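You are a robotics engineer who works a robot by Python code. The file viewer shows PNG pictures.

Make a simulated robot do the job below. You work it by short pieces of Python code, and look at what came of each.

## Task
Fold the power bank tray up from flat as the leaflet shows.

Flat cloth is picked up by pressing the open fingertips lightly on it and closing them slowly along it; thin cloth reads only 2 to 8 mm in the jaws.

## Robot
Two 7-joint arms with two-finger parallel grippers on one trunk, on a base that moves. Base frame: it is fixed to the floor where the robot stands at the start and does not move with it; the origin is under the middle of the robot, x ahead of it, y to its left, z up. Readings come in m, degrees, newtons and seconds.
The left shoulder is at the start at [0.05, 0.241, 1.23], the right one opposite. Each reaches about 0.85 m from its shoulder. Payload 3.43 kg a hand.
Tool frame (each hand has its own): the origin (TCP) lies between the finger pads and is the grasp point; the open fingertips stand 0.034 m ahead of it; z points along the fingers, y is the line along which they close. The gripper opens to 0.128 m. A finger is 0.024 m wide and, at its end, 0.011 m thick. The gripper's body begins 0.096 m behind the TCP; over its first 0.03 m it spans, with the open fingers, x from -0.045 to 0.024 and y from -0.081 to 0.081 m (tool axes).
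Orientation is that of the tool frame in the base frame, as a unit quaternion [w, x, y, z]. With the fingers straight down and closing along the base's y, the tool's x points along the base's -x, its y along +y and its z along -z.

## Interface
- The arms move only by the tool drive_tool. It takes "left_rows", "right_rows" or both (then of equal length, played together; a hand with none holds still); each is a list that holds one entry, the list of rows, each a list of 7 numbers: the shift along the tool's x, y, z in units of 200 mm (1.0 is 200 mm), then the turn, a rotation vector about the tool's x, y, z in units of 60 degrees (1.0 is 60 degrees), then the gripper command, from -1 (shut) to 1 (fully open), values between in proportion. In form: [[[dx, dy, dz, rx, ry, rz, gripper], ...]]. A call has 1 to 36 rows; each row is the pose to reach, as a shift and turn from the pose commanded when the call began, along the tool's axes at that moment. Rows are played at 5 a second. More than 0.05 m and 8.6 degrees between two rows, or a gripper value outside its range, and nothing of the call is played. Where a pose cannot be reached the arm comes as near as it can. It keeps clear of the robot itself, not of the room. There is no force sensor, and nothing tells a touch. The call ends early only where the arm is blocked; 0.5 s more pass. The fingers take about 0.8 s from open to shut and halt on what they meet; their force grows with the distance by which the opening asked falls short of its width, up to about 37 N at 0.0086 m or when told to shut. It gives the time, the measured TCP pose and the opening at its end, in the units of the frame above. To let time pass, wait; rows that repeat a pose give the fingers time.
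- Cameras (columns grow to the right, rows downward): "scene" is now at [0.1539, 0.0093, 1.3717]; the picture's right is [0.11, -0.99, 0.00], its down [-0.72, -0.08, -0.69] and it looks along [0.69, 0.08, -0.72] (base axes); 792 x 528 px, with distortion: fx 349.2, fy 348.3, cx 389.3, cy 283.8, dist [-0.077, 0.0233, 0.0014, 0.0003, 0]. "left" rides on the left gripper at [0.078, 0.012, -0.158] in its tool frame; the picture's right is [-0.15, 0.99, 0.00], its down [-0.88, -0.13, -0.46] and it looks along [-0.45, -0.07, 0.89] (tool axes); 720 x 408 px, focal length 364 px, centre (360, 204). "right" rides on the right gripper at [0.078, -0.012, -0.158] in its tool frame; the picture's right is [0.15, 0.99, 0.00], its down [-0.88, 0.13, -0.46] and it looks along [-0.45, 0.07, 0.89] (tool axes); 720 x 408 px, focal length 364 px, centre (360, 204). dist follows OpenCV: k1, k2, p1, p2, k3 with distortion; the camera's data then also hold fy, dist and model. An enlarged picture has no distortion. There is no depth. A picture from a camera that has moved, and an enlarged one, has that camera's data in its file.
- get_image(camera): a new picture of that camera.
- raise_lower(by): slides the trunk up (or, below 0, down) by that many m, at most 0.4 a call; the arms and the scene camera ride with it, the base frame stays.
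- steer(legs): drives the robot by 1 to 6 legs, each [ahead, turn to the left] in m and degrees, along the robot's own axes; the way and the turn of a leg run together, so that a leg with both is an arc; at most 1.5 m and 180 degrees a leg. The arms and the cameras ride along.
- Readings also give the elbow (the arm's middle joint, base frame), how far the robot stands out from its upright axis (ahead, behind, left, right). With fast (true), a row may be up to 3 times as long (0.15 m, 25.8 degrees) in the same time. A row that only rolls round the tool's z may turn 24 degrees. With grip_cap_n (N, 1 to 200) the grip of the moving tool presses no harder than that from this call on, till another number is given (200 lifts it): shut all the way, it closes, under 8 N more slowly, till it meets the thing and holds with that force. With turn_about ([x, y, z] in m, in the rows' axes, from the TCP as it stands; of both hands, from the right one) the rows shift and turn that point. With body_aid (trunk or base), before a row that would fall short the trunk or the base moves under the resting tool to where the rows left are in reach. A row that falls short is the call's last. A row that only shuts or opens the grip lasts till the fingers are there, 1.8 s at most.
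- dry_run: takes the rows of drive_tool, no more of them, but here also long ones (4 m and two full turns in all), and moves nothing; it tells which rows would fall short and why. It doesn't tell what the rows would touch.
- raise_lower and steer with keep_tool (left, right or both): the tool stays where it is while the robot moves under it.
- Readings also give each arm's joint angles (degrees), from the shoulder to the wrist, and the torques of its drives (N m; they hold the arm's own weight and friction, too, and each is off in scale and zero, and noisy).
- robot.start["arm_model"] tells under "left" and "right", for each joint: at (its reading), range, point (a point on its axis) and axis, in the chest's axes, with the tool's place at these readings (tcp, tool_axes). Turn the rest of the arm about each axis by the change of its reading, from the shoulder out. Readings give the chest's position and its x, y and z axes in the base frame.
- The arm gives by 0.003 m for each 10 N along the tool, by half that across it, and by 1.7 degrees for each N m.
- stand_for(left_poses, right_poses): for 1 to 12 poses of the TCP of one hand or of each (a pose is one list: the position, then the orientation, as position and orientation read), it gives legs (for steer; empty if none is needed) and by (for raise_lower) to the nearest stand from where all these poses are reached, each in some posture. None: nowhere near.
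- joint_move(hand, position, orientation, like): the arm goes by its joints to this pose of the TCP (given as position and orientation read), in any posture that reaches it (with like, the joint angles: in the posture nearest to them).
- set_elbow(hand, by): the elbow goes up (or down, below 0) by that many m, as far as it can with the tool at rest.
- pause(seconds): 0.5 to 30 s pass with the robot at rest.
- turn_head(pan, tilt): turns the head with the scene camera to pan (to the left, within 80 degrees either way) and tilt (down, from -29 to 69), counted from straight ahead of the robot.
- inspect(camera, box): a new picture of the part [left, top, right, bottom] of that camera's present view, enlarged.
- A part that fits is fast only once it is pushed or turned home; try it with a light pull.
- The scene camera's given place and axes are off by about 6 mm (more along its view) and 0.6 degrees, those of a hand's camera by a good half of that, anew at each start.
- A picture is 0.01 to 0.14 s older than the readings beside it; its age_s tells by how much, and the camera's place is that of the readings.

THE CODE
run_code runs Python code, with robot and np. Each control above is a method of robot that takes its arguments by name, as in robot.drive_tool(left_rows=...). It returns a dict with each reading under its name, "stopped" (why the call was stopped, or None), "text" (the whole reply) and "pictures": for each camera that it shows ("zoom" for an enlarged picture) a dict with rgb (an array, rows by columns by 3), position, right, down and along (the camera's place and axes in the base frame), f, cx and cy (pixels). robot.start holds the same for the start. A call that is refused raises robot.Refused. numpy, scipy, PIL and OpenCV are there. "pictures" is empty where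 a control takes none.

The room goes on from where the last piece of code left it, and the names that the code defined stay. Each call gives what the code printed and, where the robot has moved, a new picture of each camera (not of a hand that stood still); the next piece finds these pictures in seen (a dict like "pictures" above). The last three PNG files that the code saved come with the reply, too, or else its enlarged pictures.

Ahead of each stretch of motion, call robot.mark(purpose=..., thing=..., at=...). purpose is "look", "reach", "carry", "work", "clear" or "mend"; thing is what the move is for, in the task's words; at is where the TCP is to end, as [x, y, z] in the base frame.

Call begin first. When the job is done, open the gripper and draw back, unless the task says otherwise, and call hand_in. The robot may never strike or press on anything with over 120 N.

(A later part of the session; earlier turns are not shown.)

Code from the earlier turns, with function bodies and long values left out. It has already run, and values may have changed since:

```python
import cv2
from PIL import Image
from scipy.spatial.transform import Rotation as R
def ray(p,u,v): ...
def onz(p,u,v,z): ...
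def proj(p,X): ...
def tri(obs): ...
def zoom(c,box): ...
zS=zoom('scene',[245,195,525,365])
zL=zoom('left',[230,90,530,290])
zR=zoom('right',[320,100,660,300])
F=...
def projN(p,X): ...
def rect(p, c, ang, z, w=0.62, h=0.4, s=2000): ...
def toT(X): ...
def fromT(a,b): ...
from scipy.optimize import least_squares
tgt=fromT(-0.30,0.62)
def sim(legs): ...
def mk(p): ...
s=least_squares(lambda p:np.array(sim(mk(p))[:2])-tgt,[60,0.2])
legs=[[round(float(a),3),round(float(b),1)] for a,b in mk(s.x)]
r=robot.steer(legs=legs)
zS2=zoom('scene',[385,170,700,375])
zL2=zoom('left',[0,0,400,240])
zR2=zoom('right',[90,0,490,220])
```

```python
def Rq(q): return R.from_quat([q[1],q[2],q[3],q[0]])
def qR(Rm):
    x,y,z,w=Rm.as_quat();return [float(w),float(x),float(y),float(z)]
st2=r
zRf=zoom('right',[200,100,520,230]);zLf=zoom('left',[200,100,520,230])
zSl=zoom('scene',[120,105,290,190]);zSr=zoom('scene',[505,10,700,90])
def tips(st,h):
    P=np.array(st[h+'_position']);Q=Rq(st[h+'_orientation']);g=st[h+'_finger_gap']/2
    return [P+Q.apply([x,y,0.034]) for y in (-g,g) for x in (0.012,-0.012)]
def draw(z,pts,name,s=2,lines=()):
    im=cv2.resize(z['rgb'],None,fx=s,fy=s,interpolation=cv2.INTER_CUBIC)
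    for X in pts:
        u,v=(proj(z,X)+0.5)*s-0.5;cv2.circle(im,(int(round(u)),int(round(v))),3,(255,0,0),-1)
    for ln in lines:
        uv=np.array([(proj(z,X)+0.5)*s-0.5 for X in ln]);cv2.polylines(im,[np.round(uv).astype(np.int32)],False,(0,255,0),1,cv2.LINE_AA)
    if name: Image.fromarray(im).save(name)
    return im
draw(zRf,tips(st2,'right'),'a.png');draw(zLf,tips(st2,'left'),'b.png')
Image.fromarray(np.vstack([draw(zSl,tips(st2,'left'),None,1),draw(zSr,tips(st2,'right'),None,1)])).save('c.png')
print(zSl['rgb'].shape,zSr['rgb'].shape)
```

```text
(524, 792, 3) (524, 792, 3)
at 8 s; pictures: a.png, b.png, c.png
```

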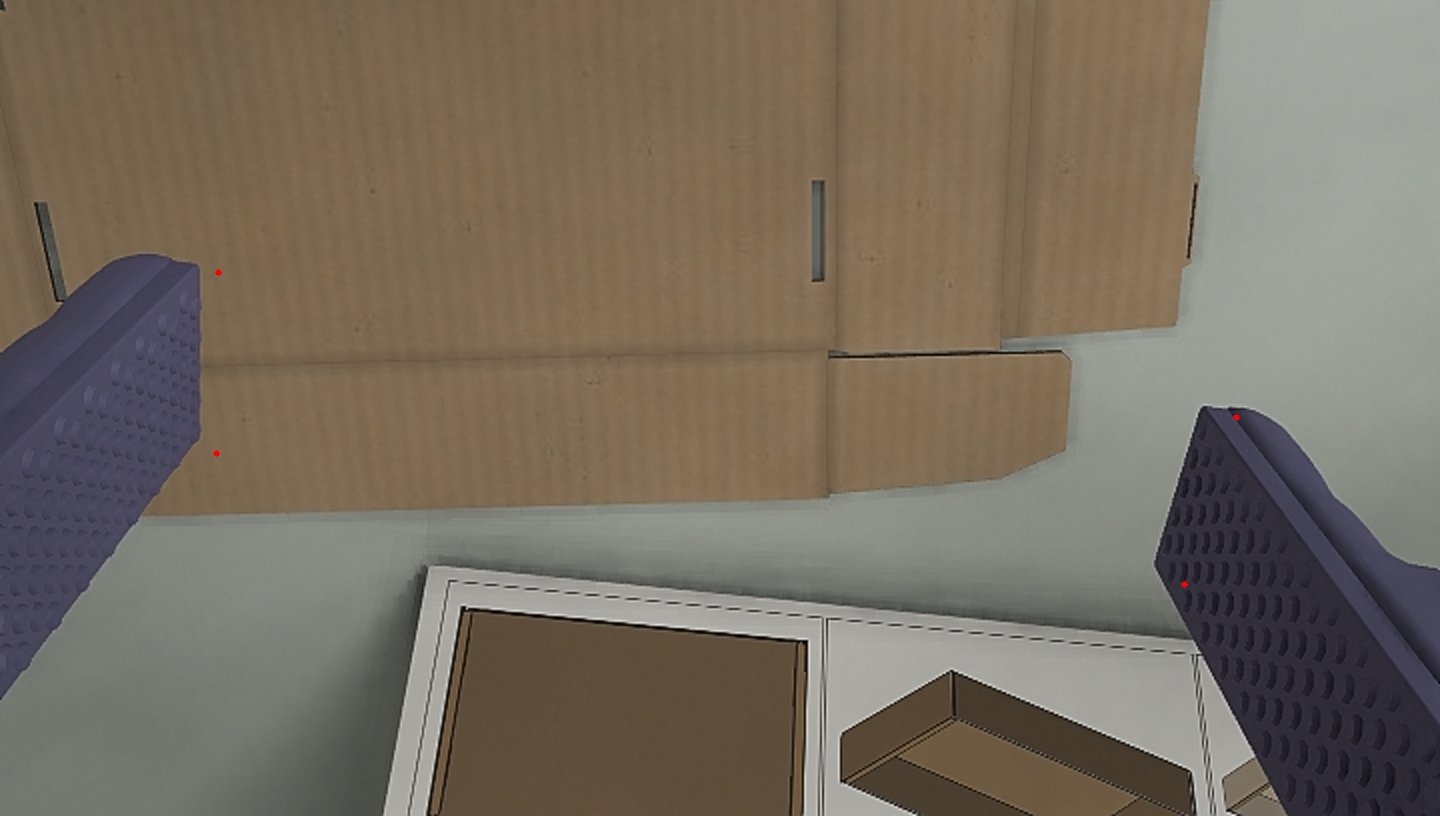

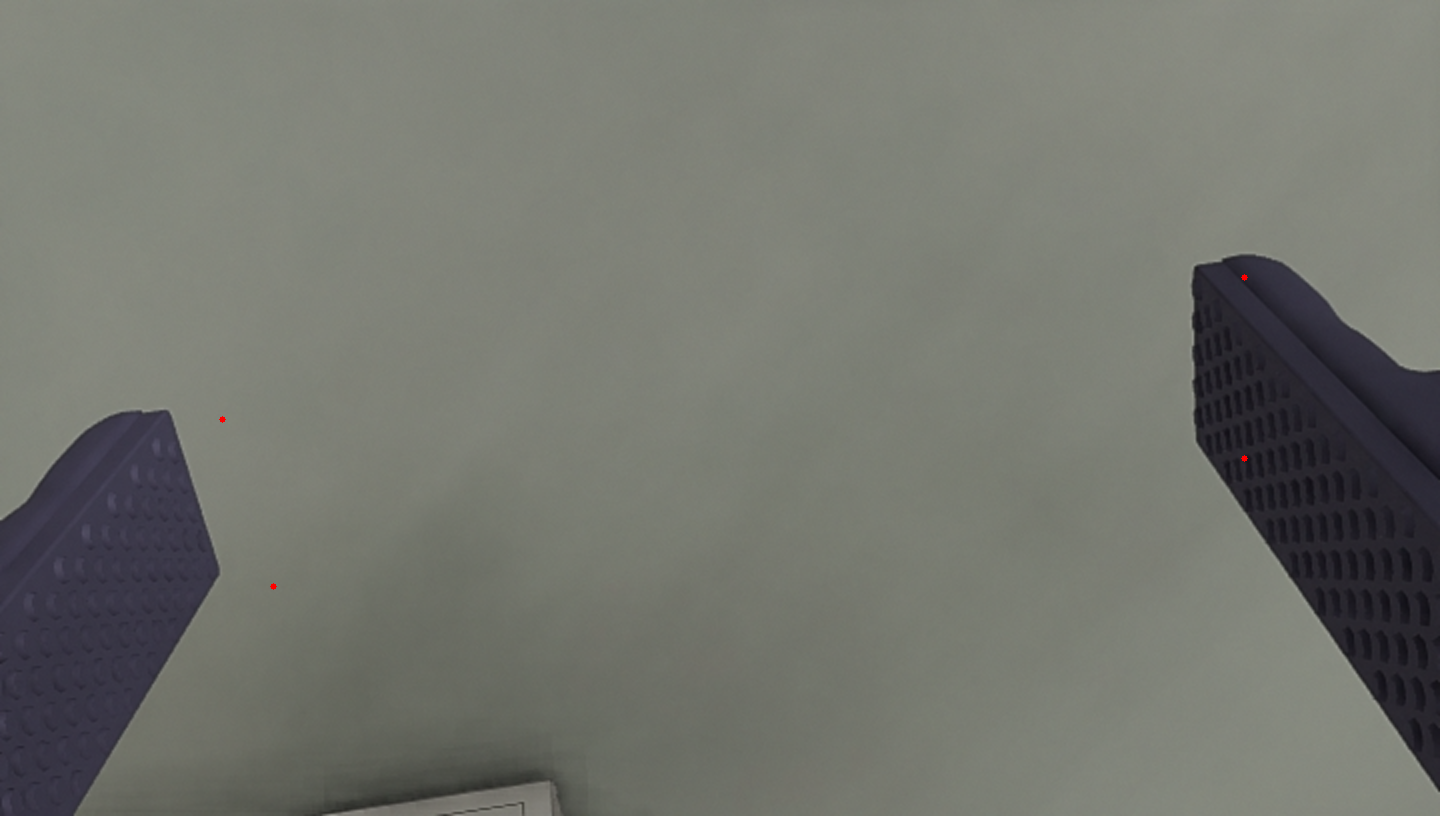

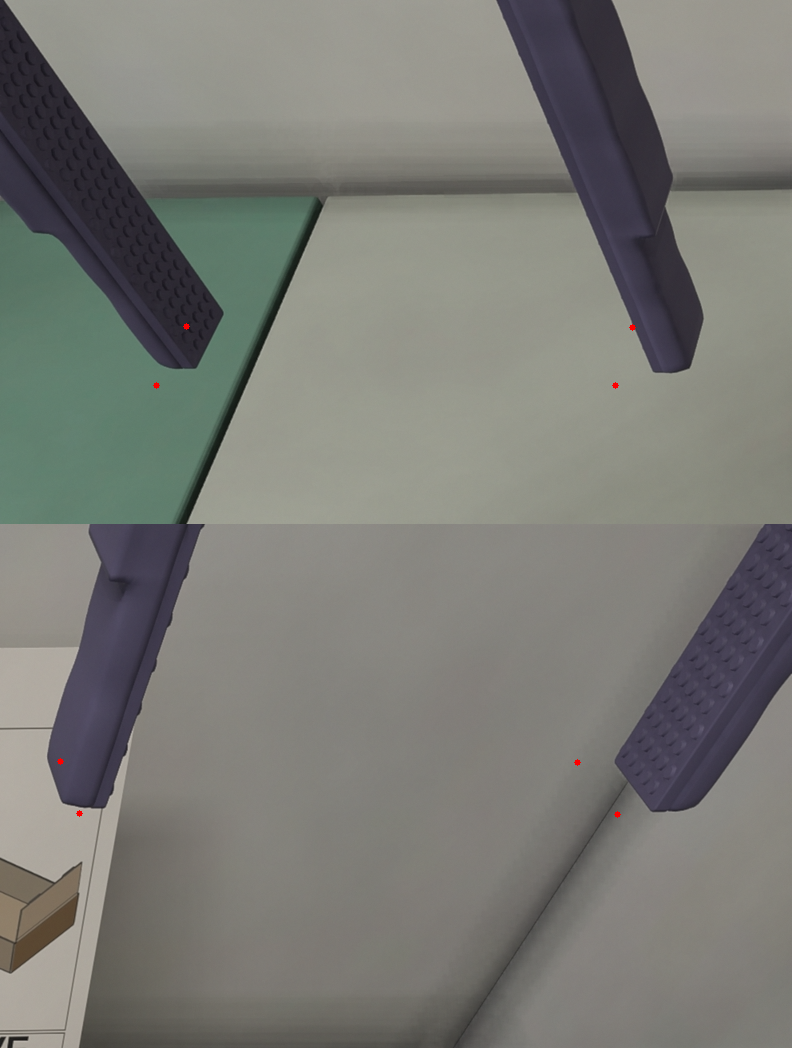

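```python
def corr(p,e):
    A=np.array([p['right'],p['down'],p['along']]).T
    U,_,Vt=np.linalg.svd(A);A=U@Vt
    q=dict(p);q['position']=np.array(p['position'])+A@e[:3]
    A2=A@R.from_rotvec(e[3:6]).as_matrix()
    q['right'],q['down'],q['along']=A2.T;return q
views={'S':('scene',zS),'L':('left',zL),'R':('right',zR),'S2':('scene',zS2),'L2':('left',zL2),'R2':('right',zR2)}
obs=[]
for k,o in F.items():
    for z,u,v in o:
        obs.append(({id(zS):'S',id(zL):'L',id(zR):'R'}[id(z)],k,u,v))
for k,uv in dict(fr_floor=(505,132),fr_inner=(630,109),fr_wall=(481,98)).items(): obs.append(('S',k,*uv))
for k,uv in dict(nl_floor=(236,351),fl_floor=(170,146),nr_floor=(604,296),fr_floor=(489,103),nl_inner=(64,367),fl_inner=(23,172),nr_inner=(750,265),fr_inner=(630,93),nl_slot=(225.5,296),fl_slot=(189.5,189),nr_slot=(567.5,246),fr_slot=(508.5,146),nl_wall=(263,425),nr_wall=(642,367),fl_wall=(155,94),fr_wall=(461,57)).items(): obs.append(('S2',k,*uv))
for k,uv in dict(nl_floor=(33,130),fl_floor=(203,366),nl_inner=(197,80),fl_inner=(332,313),nl_slot=(72,197),fl_slot=(160.5,318.5)).items(): obs.append(('L2',k,*uv))
for k,uv in dict(nl_floor=(531,42),fl_floor=(529,275),nr_floor=(175,54),nl_inner=(690,47),fl_inner=(668,264),nr_inner=(21,68),fr_inner=(86,279),nl_slot=(525,105),fl_slot=(525,226),nr_slot=(192.5,114),fr_slot=(218,234),fl_wall=(529,333)).items(): obs.append(('R2',k,*uv))
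# fingertip obs: (cam, pic, hand, idx, u, v)
fo=[('right',zRf,'right',i,u/2,v/2) for i,(u,v) in enumerate([(199,264),(200,438),(1203,406),(1155,565)])]
fo+=[('left',zLf,'left',i,u/2,v/2) for i,(u,v) in enumerate([(169,410),(219,573),(1196,266),(1197,441)])]
fo+=[('scene',zSl,'left',2,195,368),('scene',zSl,'left',3,223,313),('scene',zSl,'left',0,653,371),('scene',zSr,'right',2,105,807-524),('scene',zSr,'right',0,653,811-524),('scene',zSr,'right',1,615,762-524)]
cams=['scene','left','right'];kinds=['floor','inner','slot','wall'];vn=list(views)
def unpack(x):
    return dict(zip(cams,x[:18].reshape(3,6))),x[18:22],dict(zip(kinds,x[22:30].reshape(4,2))),x[30:33],dict(zip(vn,x[33:69].reshape(6,6)))
def bpt(pose,u,v,z=0):
    cx,cy,cz,an=pose;return np.array([cx+v*np.cos(an)+u*np.sin(an),cy+v*np.sin(an)-u*np.cos(an),cz+z])
def res(x):
    E,pose,D,fg,V=unpack(x);out=[]
    P={n:corr(z,E[c]+V[n]) for n,(c,z) in views.items()}
    for n,k,u,v in obs:
        a,b=D[k[3:]];X=bpt(pose,a*(1 if k[1]=='r' else -1),b*(1 if k[0]=='f' else -1))
        out+=list((proj(P[n],X)-[u,v])/(1.5 if 'floor' in k else 0.9))
    for c,z,h,i,u,v in fo:
        Pp=np.array(st2[h+'_position']);Q=Rq(st2[h+'_orientation']);g=st2[h+'_finger_gap']/2+fg[1]
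        X=Pp+Q.apply([fg[0]*(1,-1)[i%2],g*(-1,1)[i//2],fg[2]])
        out+=list((proj(corr(z,E[c]),X)-[u,v])/(4 if c=='scene' else 1.5))
    for c in cams:
        s=1 if c=='scene' else 0.6
        out+=list(E[c]/(s*np.array([.004,.004,.006,.007,.007,.007])))
    out+=[(fg[0]-.0115)/.001,fg[1]/.0007,(fg[2]-.034)/.0005]
    for n in vn: out+=list(V[n]/np.array([.0005]*3+[.0015]*3))
    return np.array(out)
x0=np.r_[np.zeros(18),.728,.086,.8,np.radians(27.5),.1435,.097,.271,.09,.139,.051,.143,.157,.0115,0,.034,np.zeros(36)]
sol=least_squares(res,x0,x_scale=0.001);E,pose0,D,fg,V=unpack(sol.x)
cov=np.linalg.inv(sol.jac.T@sol.jac)
print('rms',np.sqrt(np.mean(sol.fun**2)))
for c in cams: print(c,(E[c][:3]*1000).round(1),np.degrees(E[c][3:]).round(2))
print(pose0[:3].round(4),np.degrees(pose0[3]),np.sqrt(np.diag(cov))[18:22]);print({k:v.round(4) for k,v in D.items()},fg)
Image.fromarray(rect(corr(zS2,E['scene']+V['S2']),pose0,np.degrees(pose0[3]),pose0[2],w=.6,h=.36,s=2500)).save('a.png')
Image.fromarray(rect(corr(zR2,E['right']+V['R2']),pose0,np.degrees(pose0[3]),pose0[2],w=.6,h=.36,s=2500)).save('b.png')
```

```text
rms 0.5658480843760145
scene [-2.8  0.9 -2.4] [-0.3  -0.5  -0.55]
left [ 5.3  2.4 -0.9] [ 0.25  0.26 -0.02]
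right [ 2.9  2.3 -5.6] [0.04 0.04 0.07]
[0.7296 0.0925 0.7993] 27.37706371509338 [0.00116515 0.00062224 0.00143608 0.00154708]
{'floor': array([0.145 , 0.0984]), 'inner': array([0.273 , 0.0906]), 'slot': array([0.1399, 0.0514]), 'wall': array([0.1435, 0.1572])} [0.01167751 0.00080314 0.03421024]
at 8 s; pictures: a.png, b.png
```

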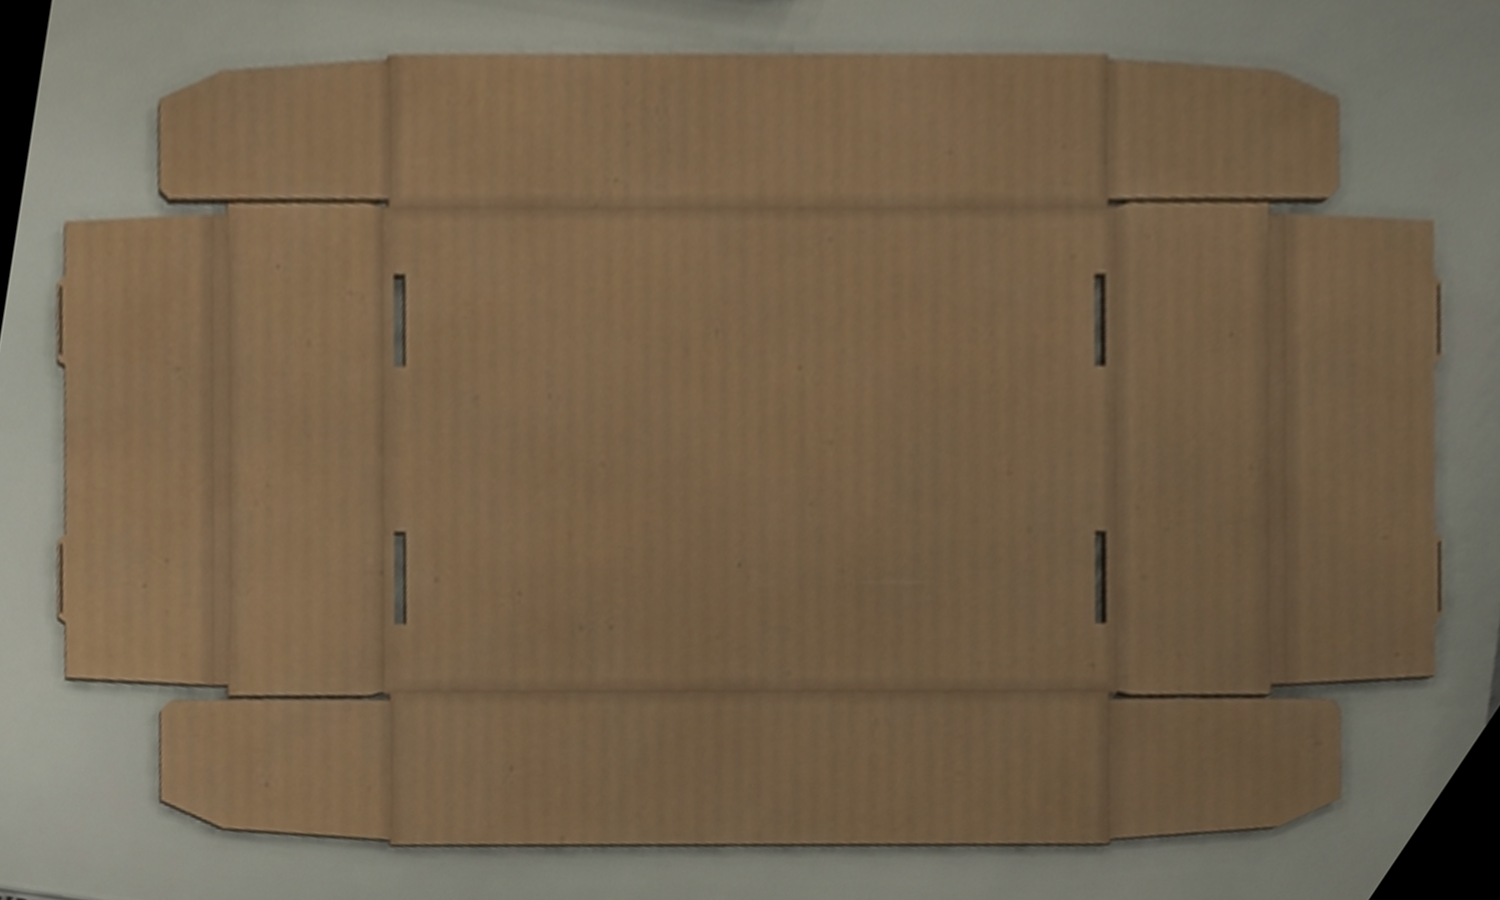

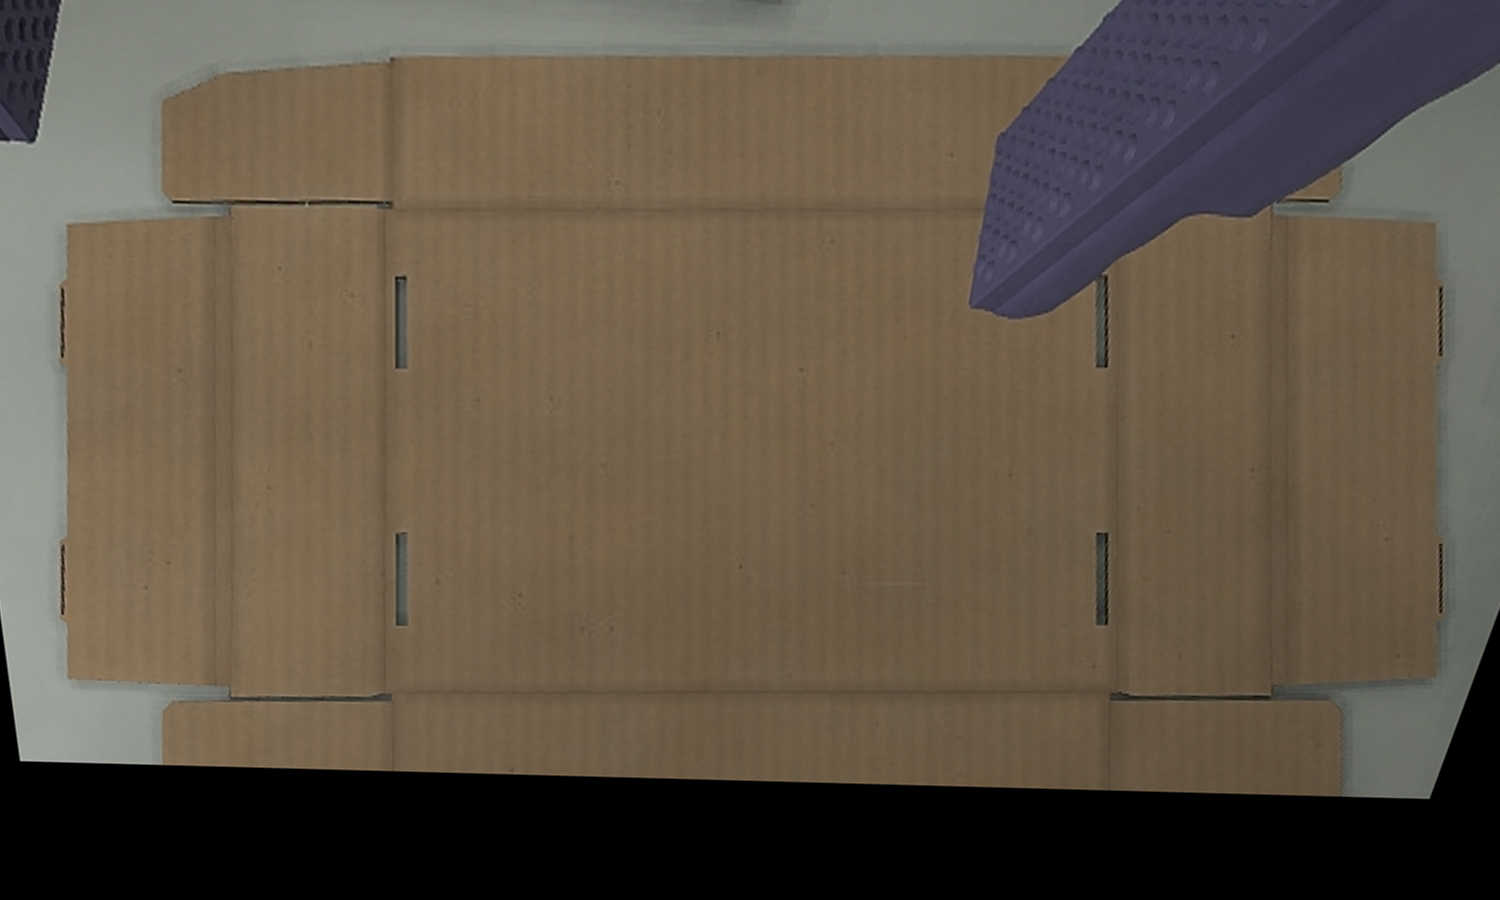

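```python
def cam(c,p): return corr(p,E[c])
def Z(c,box): return cam(c,zoom(c,box))
ze=Z('scene',[250,330,560,400])
g=cv2.cvtColor(ze['rgb'],cv2.COLOR_RGB2GRAY).astype(float)
for col in (20,200,700,770):
    prof=g[:,col-8:col+8].mean(1);d=np.abs(np.diff(prof));idx=[i for i in range(200,340) if d[i]>2.0]
    print(col,[(i,round(prof[i+1]-prof[i],1)) for i in idx])
from scipy.spatial.transform import Slerp
from scipy.interpolate import PchipInterpolator
class Fr:
    def __init__(s,cx,cy,cz,an):
        s.c=np.array([cx,cy,cz]);s.an=an
        s.ev=np.array([np.cos(an),np.sin(an),0]);s.eu=np.array([np.sin(an),-np.cos(an),0]);s.ez=np.array([0,0,1.])
    def p(s,u,v,z=0): return s.c+u*s.eu+v*s.ev+z*s.ez
    def inv(s,X): d=np.array(X)-s.c;return np.array([d@s.eu,d@s.ev,d[2]])
    def q(s,hx,lu=0,lv=0):
        # hx: heading of tool x (0 far,90 left,180 near,270 right); lu,lv: wrist leans toward +u,+v (deg)
        h=s.an+np.radians(hx);x=np.array([np.cos(h),np.sin(h),0]);z=np.array([0,0,-1.])
        Q=R.from_matrix(np.array([x,np.cross(z,x),z]).T)
        return R.from_rotvec(np.radians(lu)*s.ev-np.radians(lv)*s.eu)*Q
TIP=0.034;HW=0.0117
def at(X,Q,tp): return np.array(X)-Q.apply(tp)   # TCP so that tool point tp is at X
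cmd={}
def sync(st,hs=('left','right')):
    for h in hs: cmd[h]=(np.array(st[h+'_position']),Rq(st[h+'_orientation']),st[h+'_finger_gap'])
sync(st2)
def rows(h,path):
    P0,Q0,_=cmd[h];out=[]
    for P,Q,w in path:
        out.append([*map(float,Q0.inv().apply(P-P0)/0.2),*map(float,np.degrees((Q0.inv()*Q).as_rotvec())/60),float(np.clip(2*w/0.128-1,-1,1))])
    return out
def flow(keys,ns):
    # smooth path through key poses; ns rows per segment
    t=np.r_[0,np.cumsum(ns)].astype(float);Q0=keys[0][1]
    rv=[np.zeros(3)]
    for k in keys[1:]:
        v=(k[1]*Q0.inv()).as_rotvec();n=np.linalg.norm(v)
        if n>1e-6:
            alt=v-2*np.pi*v/n
            if np.linalg.norm(alt-rv[-1])<np.linalg.norm(v-rv[-1]): v=alt
        rv.append(v)
    Y=np.array([np.r_[k[0],v,k[2]] for k,v in zip(keys,rv)])
    f=PchipInterpolator(np.r_[-1.5,t,t[-1]+1.5],np.vstack([Y[0],Y,Y[-1]]));f2=PchipInterpolator(t,Y) if len(t)>2 else None
    out=[]
    for i in range(1,int(t[-1])+1):
        y=f(i);lin=np.array([np.interp(i,t,Y[:,j]) for j in range(7)]);y=0.6*y+0.4*lin
        out.append((y[:3],R.from_rotvec(y[3:6])*Q0,y[6]))
    return out
def lin(a,b,n):
    sl=Slerp([0,1],R.concatenate([a[1],b[1]]))
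    return [(a[0]+(b[0]-a[0])*s,sl(s),a[2]+(b[2]-a[2])*s) for s in np.arange(1,n+1)/n]
def steps(h,path):
    pp=[cmd[h]]+path
    return round(max(np.linalg.norm(a[0]-b[0]) for a,b in zip(pp,pp[1:])),4),round(max(np.degrees((a[1].inv()*b[1]).magnitude()) for a,b in zip(pp,pp[1:])),1)
def kw(left,right):
    n=max(len(left or []),len(right or []));k={}
    for h,p in (('left',left),('right',right)):
        if p: p=p+[p[-1]]*(n-len(p));k[h+'_rows']=[rows(h,p)]
    return k
def dry(left=None,right=None):
    for h,p in (('left',left),('right',right)):
        if p: print(h,len(p),steps(h,p))
    print(robot.dry_run(**kw(left,right))['text'])
last=st2
def go(left=None,right=None,**o):
    global last
    r=robot.drive_tool(**kw(left,right),**o);last=r
    for h,p in (('left',left),('right',right)):
        if p: cmd[h]=p[-1]
    print('t',r['t'],'stopped',r['stopped'])
    if r['stopped'] or 'short' in r['text']: print(r['text'])
    rep(r);return r
def rep(r):
    for h in ('left','right'):
        P=np.array(r[h+'_position']);Q=Rq(r[h+'_orientation'])
        e=P-cmd[h][0];rv=np.degrees((Q*cmd[h][1].inv()).as_rotvec())
        print(h,'uvz',B.inv(P).round(4),'err mm',(1000*np.array([e@B.eu,e@B.ev,e[2]])).round(1),'rot',np.array([rv@B.eu,rv@B.ev,rv[2]]).round(2),'gap',r[h+'_finger_gap'],'J',r[h+'_joint angles'],'tq',r[h+'_joint torques'])
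B=B0=Fr(*pose0)
Qp=B0.q(270,lu=20);PINT=[HW,0,TIP]
pin=lambda Bf,z,u=0.07:(at(Bf.p(u,0,z),Bf.q(270,lu=20),PINT),Bf.q(270,lu=20),0.05)
pR=flow([cmd['right'],pin(B0,0.05),pin(B0,0.006)],[16,4])+lin(pin(B0,0.006),pin(B0,-0.003),3)
dry(right=pR)
```

```text
20 [(259, np.float64(4.8)), (260, np.float64(3.1)), (261, np.float64(-4.8)), (262, np.float64(-9.1)), (263, np.float64(-7.1)), (264, np.float64(-20.1)), (265, np.float64(-14.7)), (274, np.float64(4.6)), (275, np.float64(-36.7)), (276, np.float64(-34.5))]
200 [(255, np.float64(2.8)), (256, np.float64(3.7)), (257, np.float64(-3.6)), (258, np.float64(-2.9)), (259, np.float64(-14.3)), (260, np.float64(-15.6)), (261, np.float64(-16.2)), (270, np.float64(2.3)), (271, np.float64(-14.1)), (272, np.float64(-26.7)), (273, np.float64(-4.2))]
700 [(248, np.float64(-3.4)), (249, np.float64(-8.6)), (250, np.float64(-8.9)), (251, np.float64(-9.7)), (261, np.float64(-18.9)), (262, np.float64(-34.2)), (263, np.float64(-4.1))]
770 [(247, np.float64(-6.0)), (249, np.float64(-9.1)), (250, np.float64(-4.3)), (260, np.float64(-32.4)), (261, np.float64(-14.7)), (262, np.float64(2.1))]
right 23 (np.float64(0.0292), np.float64(8.2))
every row is in reach
at 8 s; pictures: scene, 026_zoom.png
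```

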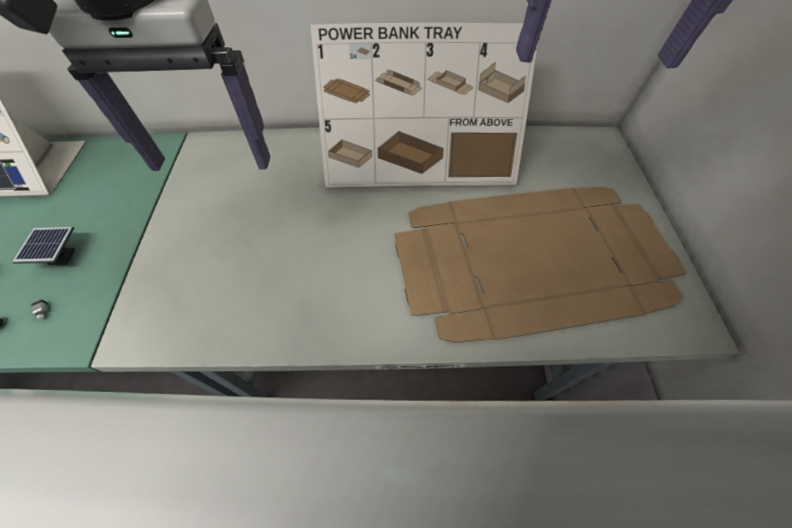

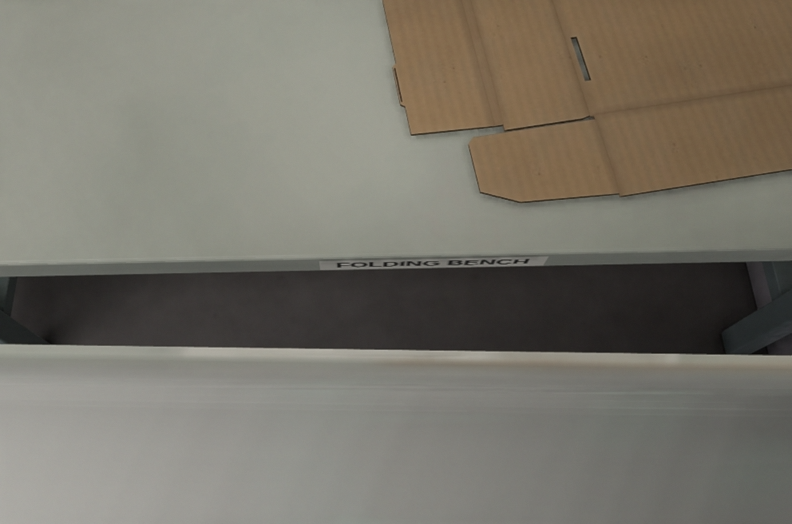

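```python
e1=onz(ze,20,264.5,0.7965);e2=onz(ze,770,249.3,0.7965);print(toT(e1),toT(e2))
robot.mark(purpose='reach',thing='floor of the tray blank',at=list(map(float,pR[-1][0])))
r=go(right=pR)
```

```text
[0.00538995 0.82618286] [0.00408908 0.33804687]
t 12.5 stopped None
left uvz [-0.52    0.0389  0.2943] err mm [ 0.4 -1.8  1. ] rot [ 0.07 -0.15  0.  ] gap 0.128 J [100.8, 45.6, -86.5, 95.2, -81.3, 100.4, -129.4] tq [17.39, -0.37, 9.46, -0.16, -0.03, -0.13, -0.01]
right uvz [ 0.0704 -0.0005  0.0388] err mm [-0.3 -0.5  5.9] rot [ 0.11  0.16 -0.16] gap 0.0498 J [82.0, 43.6, -113.3, 51.2, 126.2, -67.2, -103.5] tq [9.55, -1.35, 2.61, -0.67, 0.12, 0.91, -0.11]
at 12 s; pictures: scene, right
```

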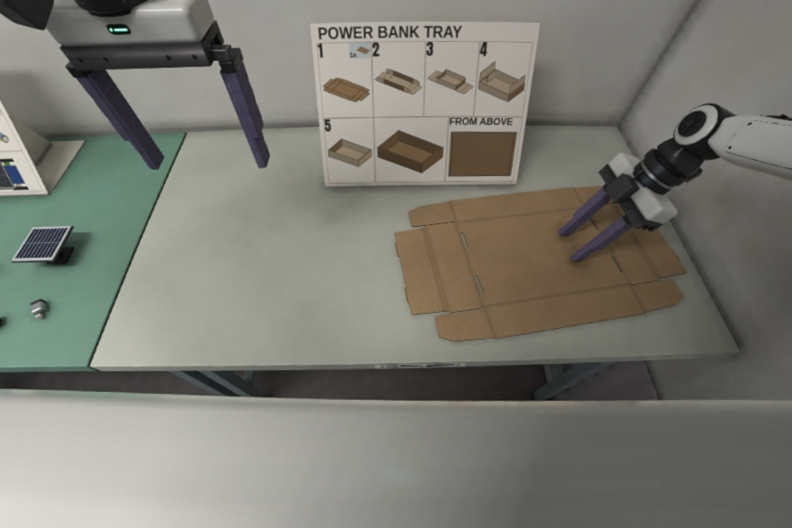

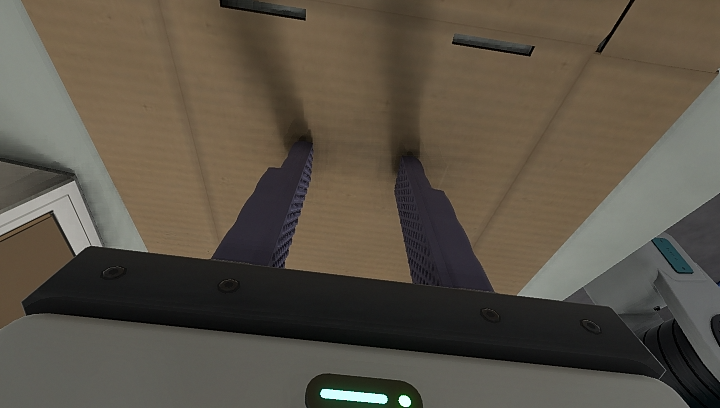

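```python
print(r['text'])
AM=robot.start['arm_model']
def fk(h,J,st=None):
    m=AM[h];P=np.array(m['tcp']);Q=R.from_matrix(np.array(m['tool_axes']).T);pts=[np.array(p) for p in m['point']]
    for i in range(6,-1,-1):
        Ri=R.from_rotvec(np.array(m['axis'][i])/np.linalg.norm(m['axis'][i])*np.radians(J[i]-m['at'][i]));c=np.array(m['point'][i])
        P=c+Ri.apply(P-c);Q=Ri*Q
        for j in range(i+1,7): pts[j]=c+Ri.apply(pts[j]-c)
    if st is not None:
        C=R.from_matrix(np.array(st['chest axes']).T);c=np.array(st['chest position'])
        P=c+C.apply(P);Q=C*Q;pts=[c+C.apply(p) for p in pts]
    return P,Q,pts
for st in (st2,r):
  for h in ('left','right'): print(h,(fk(h,st[h+'_joint angles'],st)[0]-st[h+'_position']).round(4))
z=Z('right',[260,100,460,213]);draw(z,tips(r,'right'),'a.png')
z=Z('scene',[545,215,625,275]);draw(z,tips(r,'right'),'b.png',1)
z=Z('right',[500,150,720,408]);draw(z,[],'c.png',1);
```

```text
t: 12.5
left_position: [0.525, 0.5722, 1.0936]
left_orientation: [0.001, -0.152, 0.988, -0.001]
left_finger_gap: 0.128
left_joint angles: [100.8, 45.6, -86.5, 95.2, -81.3, 100.4, -129.4]
left_joint torques: [17.39, -0.37, 9.46, -0.16, -0.03, -0.13, -0.01]
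left_elbow: [0.274, 0.7155, 1.2715]
right_position: [0.7615, 0.0298, 0.8381]
right_orientation: [-0.092, 0.841, -0.513, -0.149]
right_finger_gap: 0.0498
right_joint angles: [82.0, 43.6, -113.3, 51.2, 126.2, -67.2, -103.5]
right_joint torques: [9.55, -1.35, 2.61, -0.67, 0.12, 0.91, -0.11]
right_elbow: [0.5429, -0.1307, 1.1845]
right joints allow a turn about the tool's z of: [280.0, -70.0]
trunk travel left (down, up): [-0.401, 0.0]
robot x, y, heading: [0.1384, 0.2088, 17.4]
stands out: [0.617, 0.28, 0.514, 0.509]
chest position: [0.1385, 0.2058, 1.2272]
chest axes: [[0.9538, 0.3004, 0.0017], [-0.3004, 0.9538, -0.0007], [-0.0018, 0.0002, 1.0]]
head pan, tilt: [0.1, 60.0]
left [ 0.0001 -0.0011  0.0008]
right [0.0003 0.0001 0.0019]
left [ 0.0004 -0.      0.    ]
right [0.0019 0.0006 0.0013]
at 12 s; pictures: a.png, b.png, c.png
```

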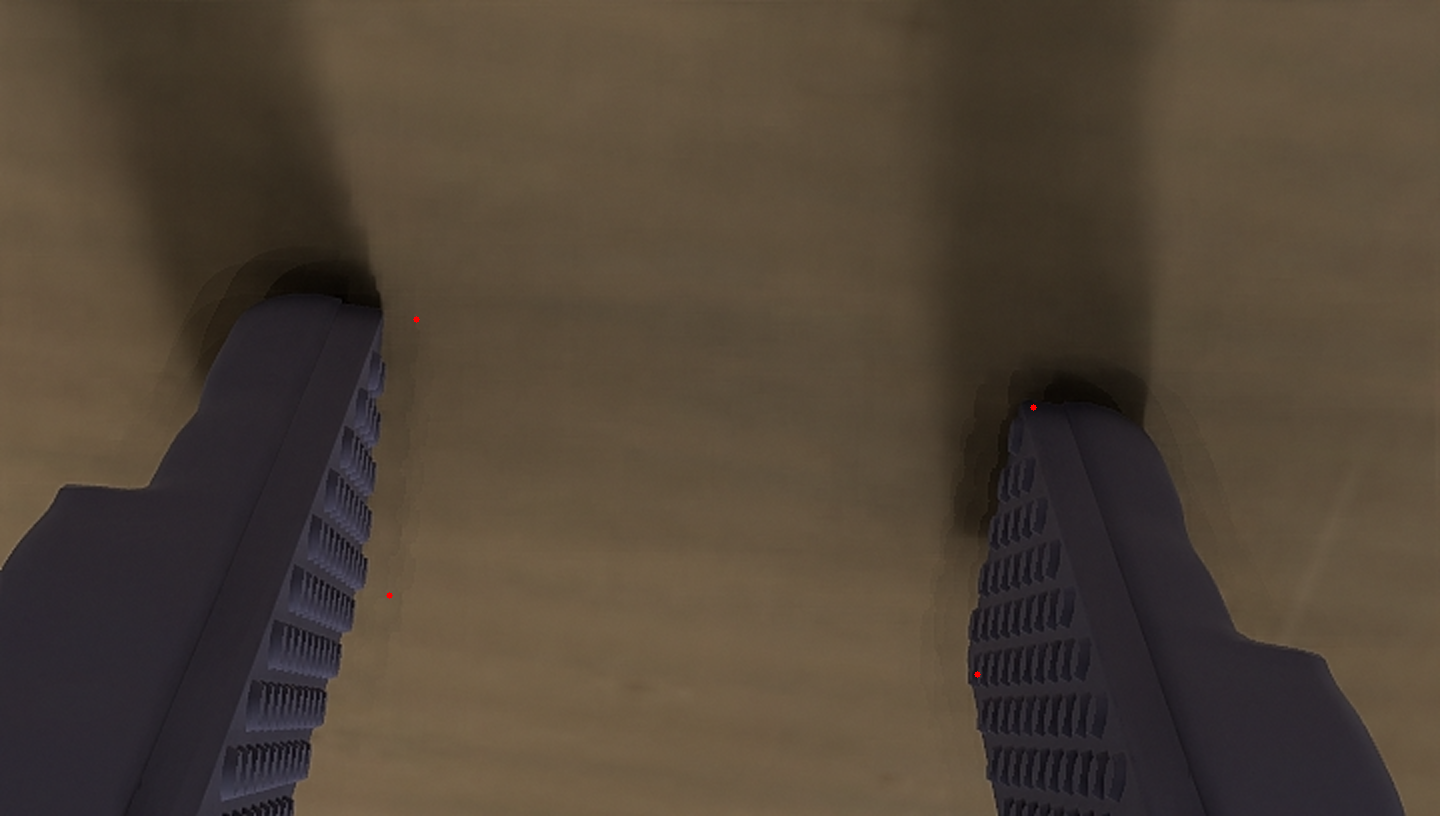

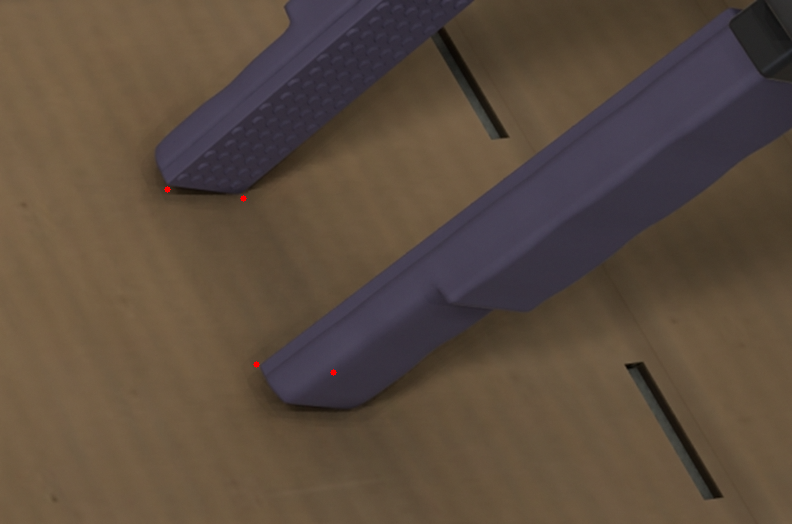

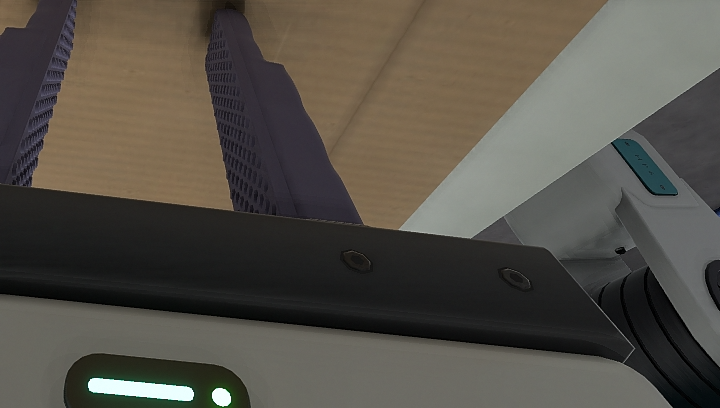

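```python
ZB=0.8018
B1=Fr(*fromT(0.151,0.62),ZB,np.radians(19.7))
def pad(Bf,Q,w,X,out):
    # pose with the tip edge of the pad of the finger on side `out` (world vector) at X
    s=np.sign(Q.apply([0,1,0])@out);return (at(X,Q,[0,s*w/2,TIP]),Q,w)
VC=0.0966;VE=0.1576;UL=-0.06
pR=flow([cmd['right'],pin(B1,-0.0045)],[20])
hov=pad(B1,B1.q(270,lv=-10),0.128,B1.p(UL,-VE-0.006,0.025),-B1.ev)
mid=(hov[0]-0.13*B1.eu+np.array([0,0,0.11]),B1.q(232,lv=-5),0.128)
pL=flow([cmd['left'],mid,hov],[11,9])
dry(pL,pR)
```

```text
left 20 (np.float64(0.0229), np.float64(5.9))
right 20 (np.float64(0.0207), np.float64(0.5))
every row is in reach
at 12 s; pictures: scene
```

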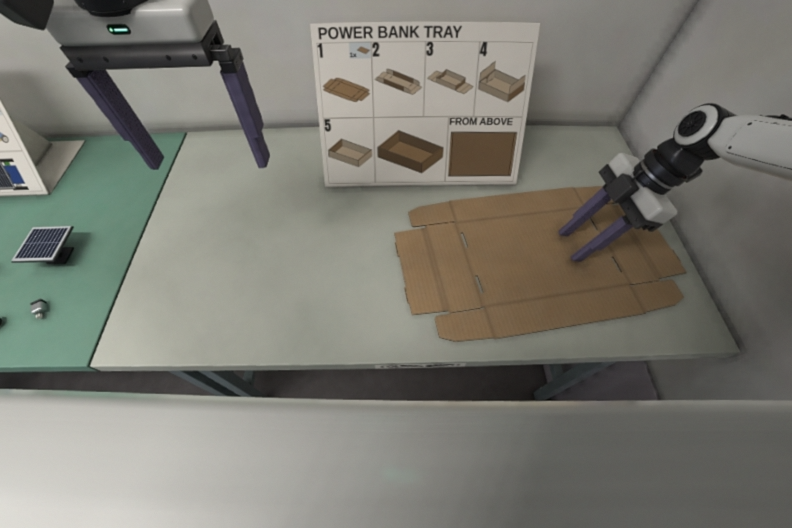

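```python
robot.mark(purpose='carry',thing='tray blank',at=list(map(float,pR[-1][0])))
B=B1
r=go(pL,pR)
```

```text
t 17.0 stopped None
left uvz [-0.0579 -0.1093  0.0714] err mm [ 2.1 -2.9  1.8] rot [0.15 0.12 0.09] gap 0.128 J [73.4, 28.7, -99.9, 123.6, -122.1, 85.6, 10.7] tq [15.95, 0.33, 7.97, 2.73, -0.24, -0.08, 0.0]
right uvz [0.0716 0.0014 0.0376] err mm [0.9 1.4 6.1] rot [ 0.21 -0.19  0.43] gap 0.0499 J [92.4, 23.0, -125.6, 91.2, 105.4, -38.1, -35.1] tq [9.73, -2.1, 3.62, 0.77, 0.48, 0.17, -0.08]
at 17 s; pictures: scene, right, left
```

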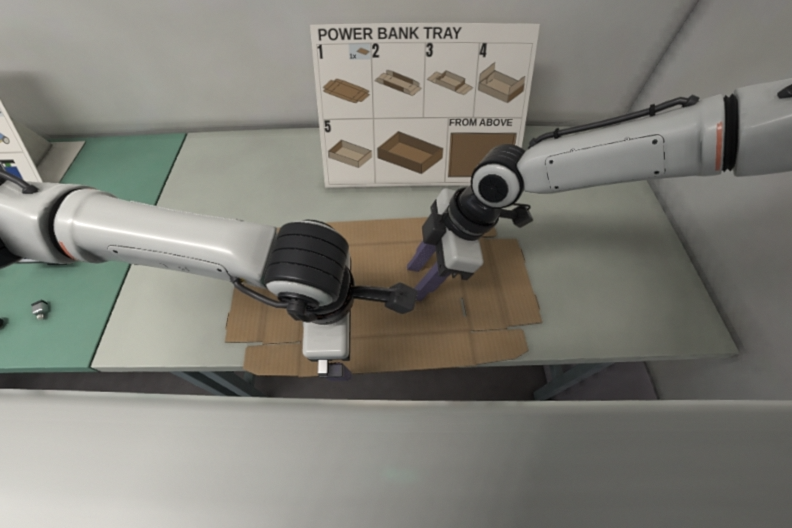

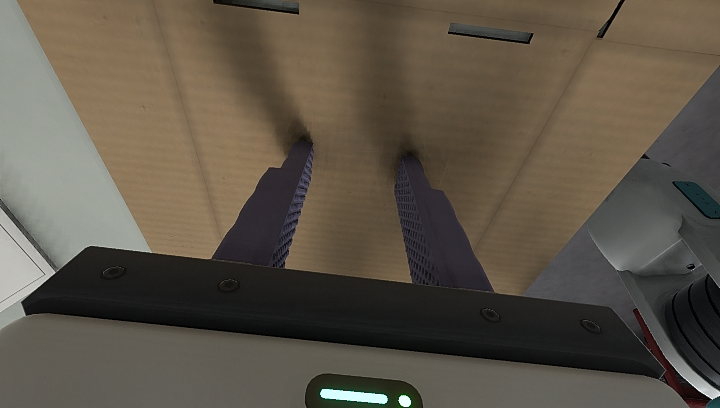

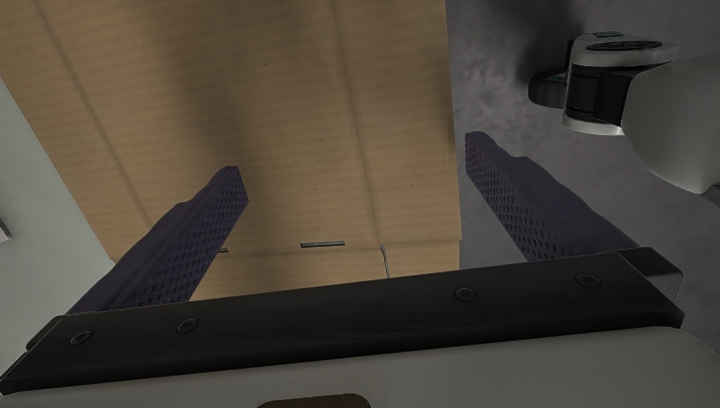

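```python
UC=0.1462;UEAR=0.1438;UE=0.2736
def outline(Bf):
    L=[]
    for su in (-1,1):
        for sv in (-1,1):
            L.append([Bf.p(su*u,sv*v) for u,v in [(0,VE),(UEAR,VE),(UEAR,.1555),(.211,.151),(.236,.140),(.236,.1),(UEAR,.1)]])
            L.append([Bf.p(su*u,sv*v) for u,v in [(UC,.098),(.2082,.098),(.2082,.094),(UE,.0906),(UE,0)]])
            L.append([Bf.p(su*u,sv*v) for u,v in [(.1377,.033),(.1422,.033),(.1422,.07),(.1377,.07),(.1377,.033)]])
    return L
def rectB(p,Bf,name=None,u=(-.3,.3),v=(-.18,.18),s=2500,z=0,ov=True):
    U,V=np.meshgrid(u[0]+np.arange(int((u[1]-u[0])*s))/s,v[1]-np.arange(int((v[1]-v[0])*s))/s)
    X=Bf.p(0,0,z)+U[...,None]*Bf.eu+V[...,None]*Bf.ev
    uv=projN(p,X).astype(np.float32);im=cv2.remap(p['rgb'],uv[...,0],uv[...,1],cv2.INTER_CUBIC)
    if ov:
        for ln in outline(Bf):
            q=np.array([Bf.inv(X) for X in ln]);pts=np.c_[(q[:,0]-u[0])*s,(v[1]-q[:,1])*s]
            cv2.polylines(im,[np.round(pts*16).astype(np.int32)],False,(0,255,0),1,cv2.LINE_AA,4)
    if name: Image.fromarray(im).save(name)
    return im
zs=Z('scene',[215,190,555,400]);pl=cam('left',seen['left']);pr=cam('right',seen['right'])
rectB(zs,B,'a.png');rectB(pl,B,'b.png');rectB(pr,B,'c.png');
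```

```text
at 17 s; pictures: a.png, b.png, c.png
```

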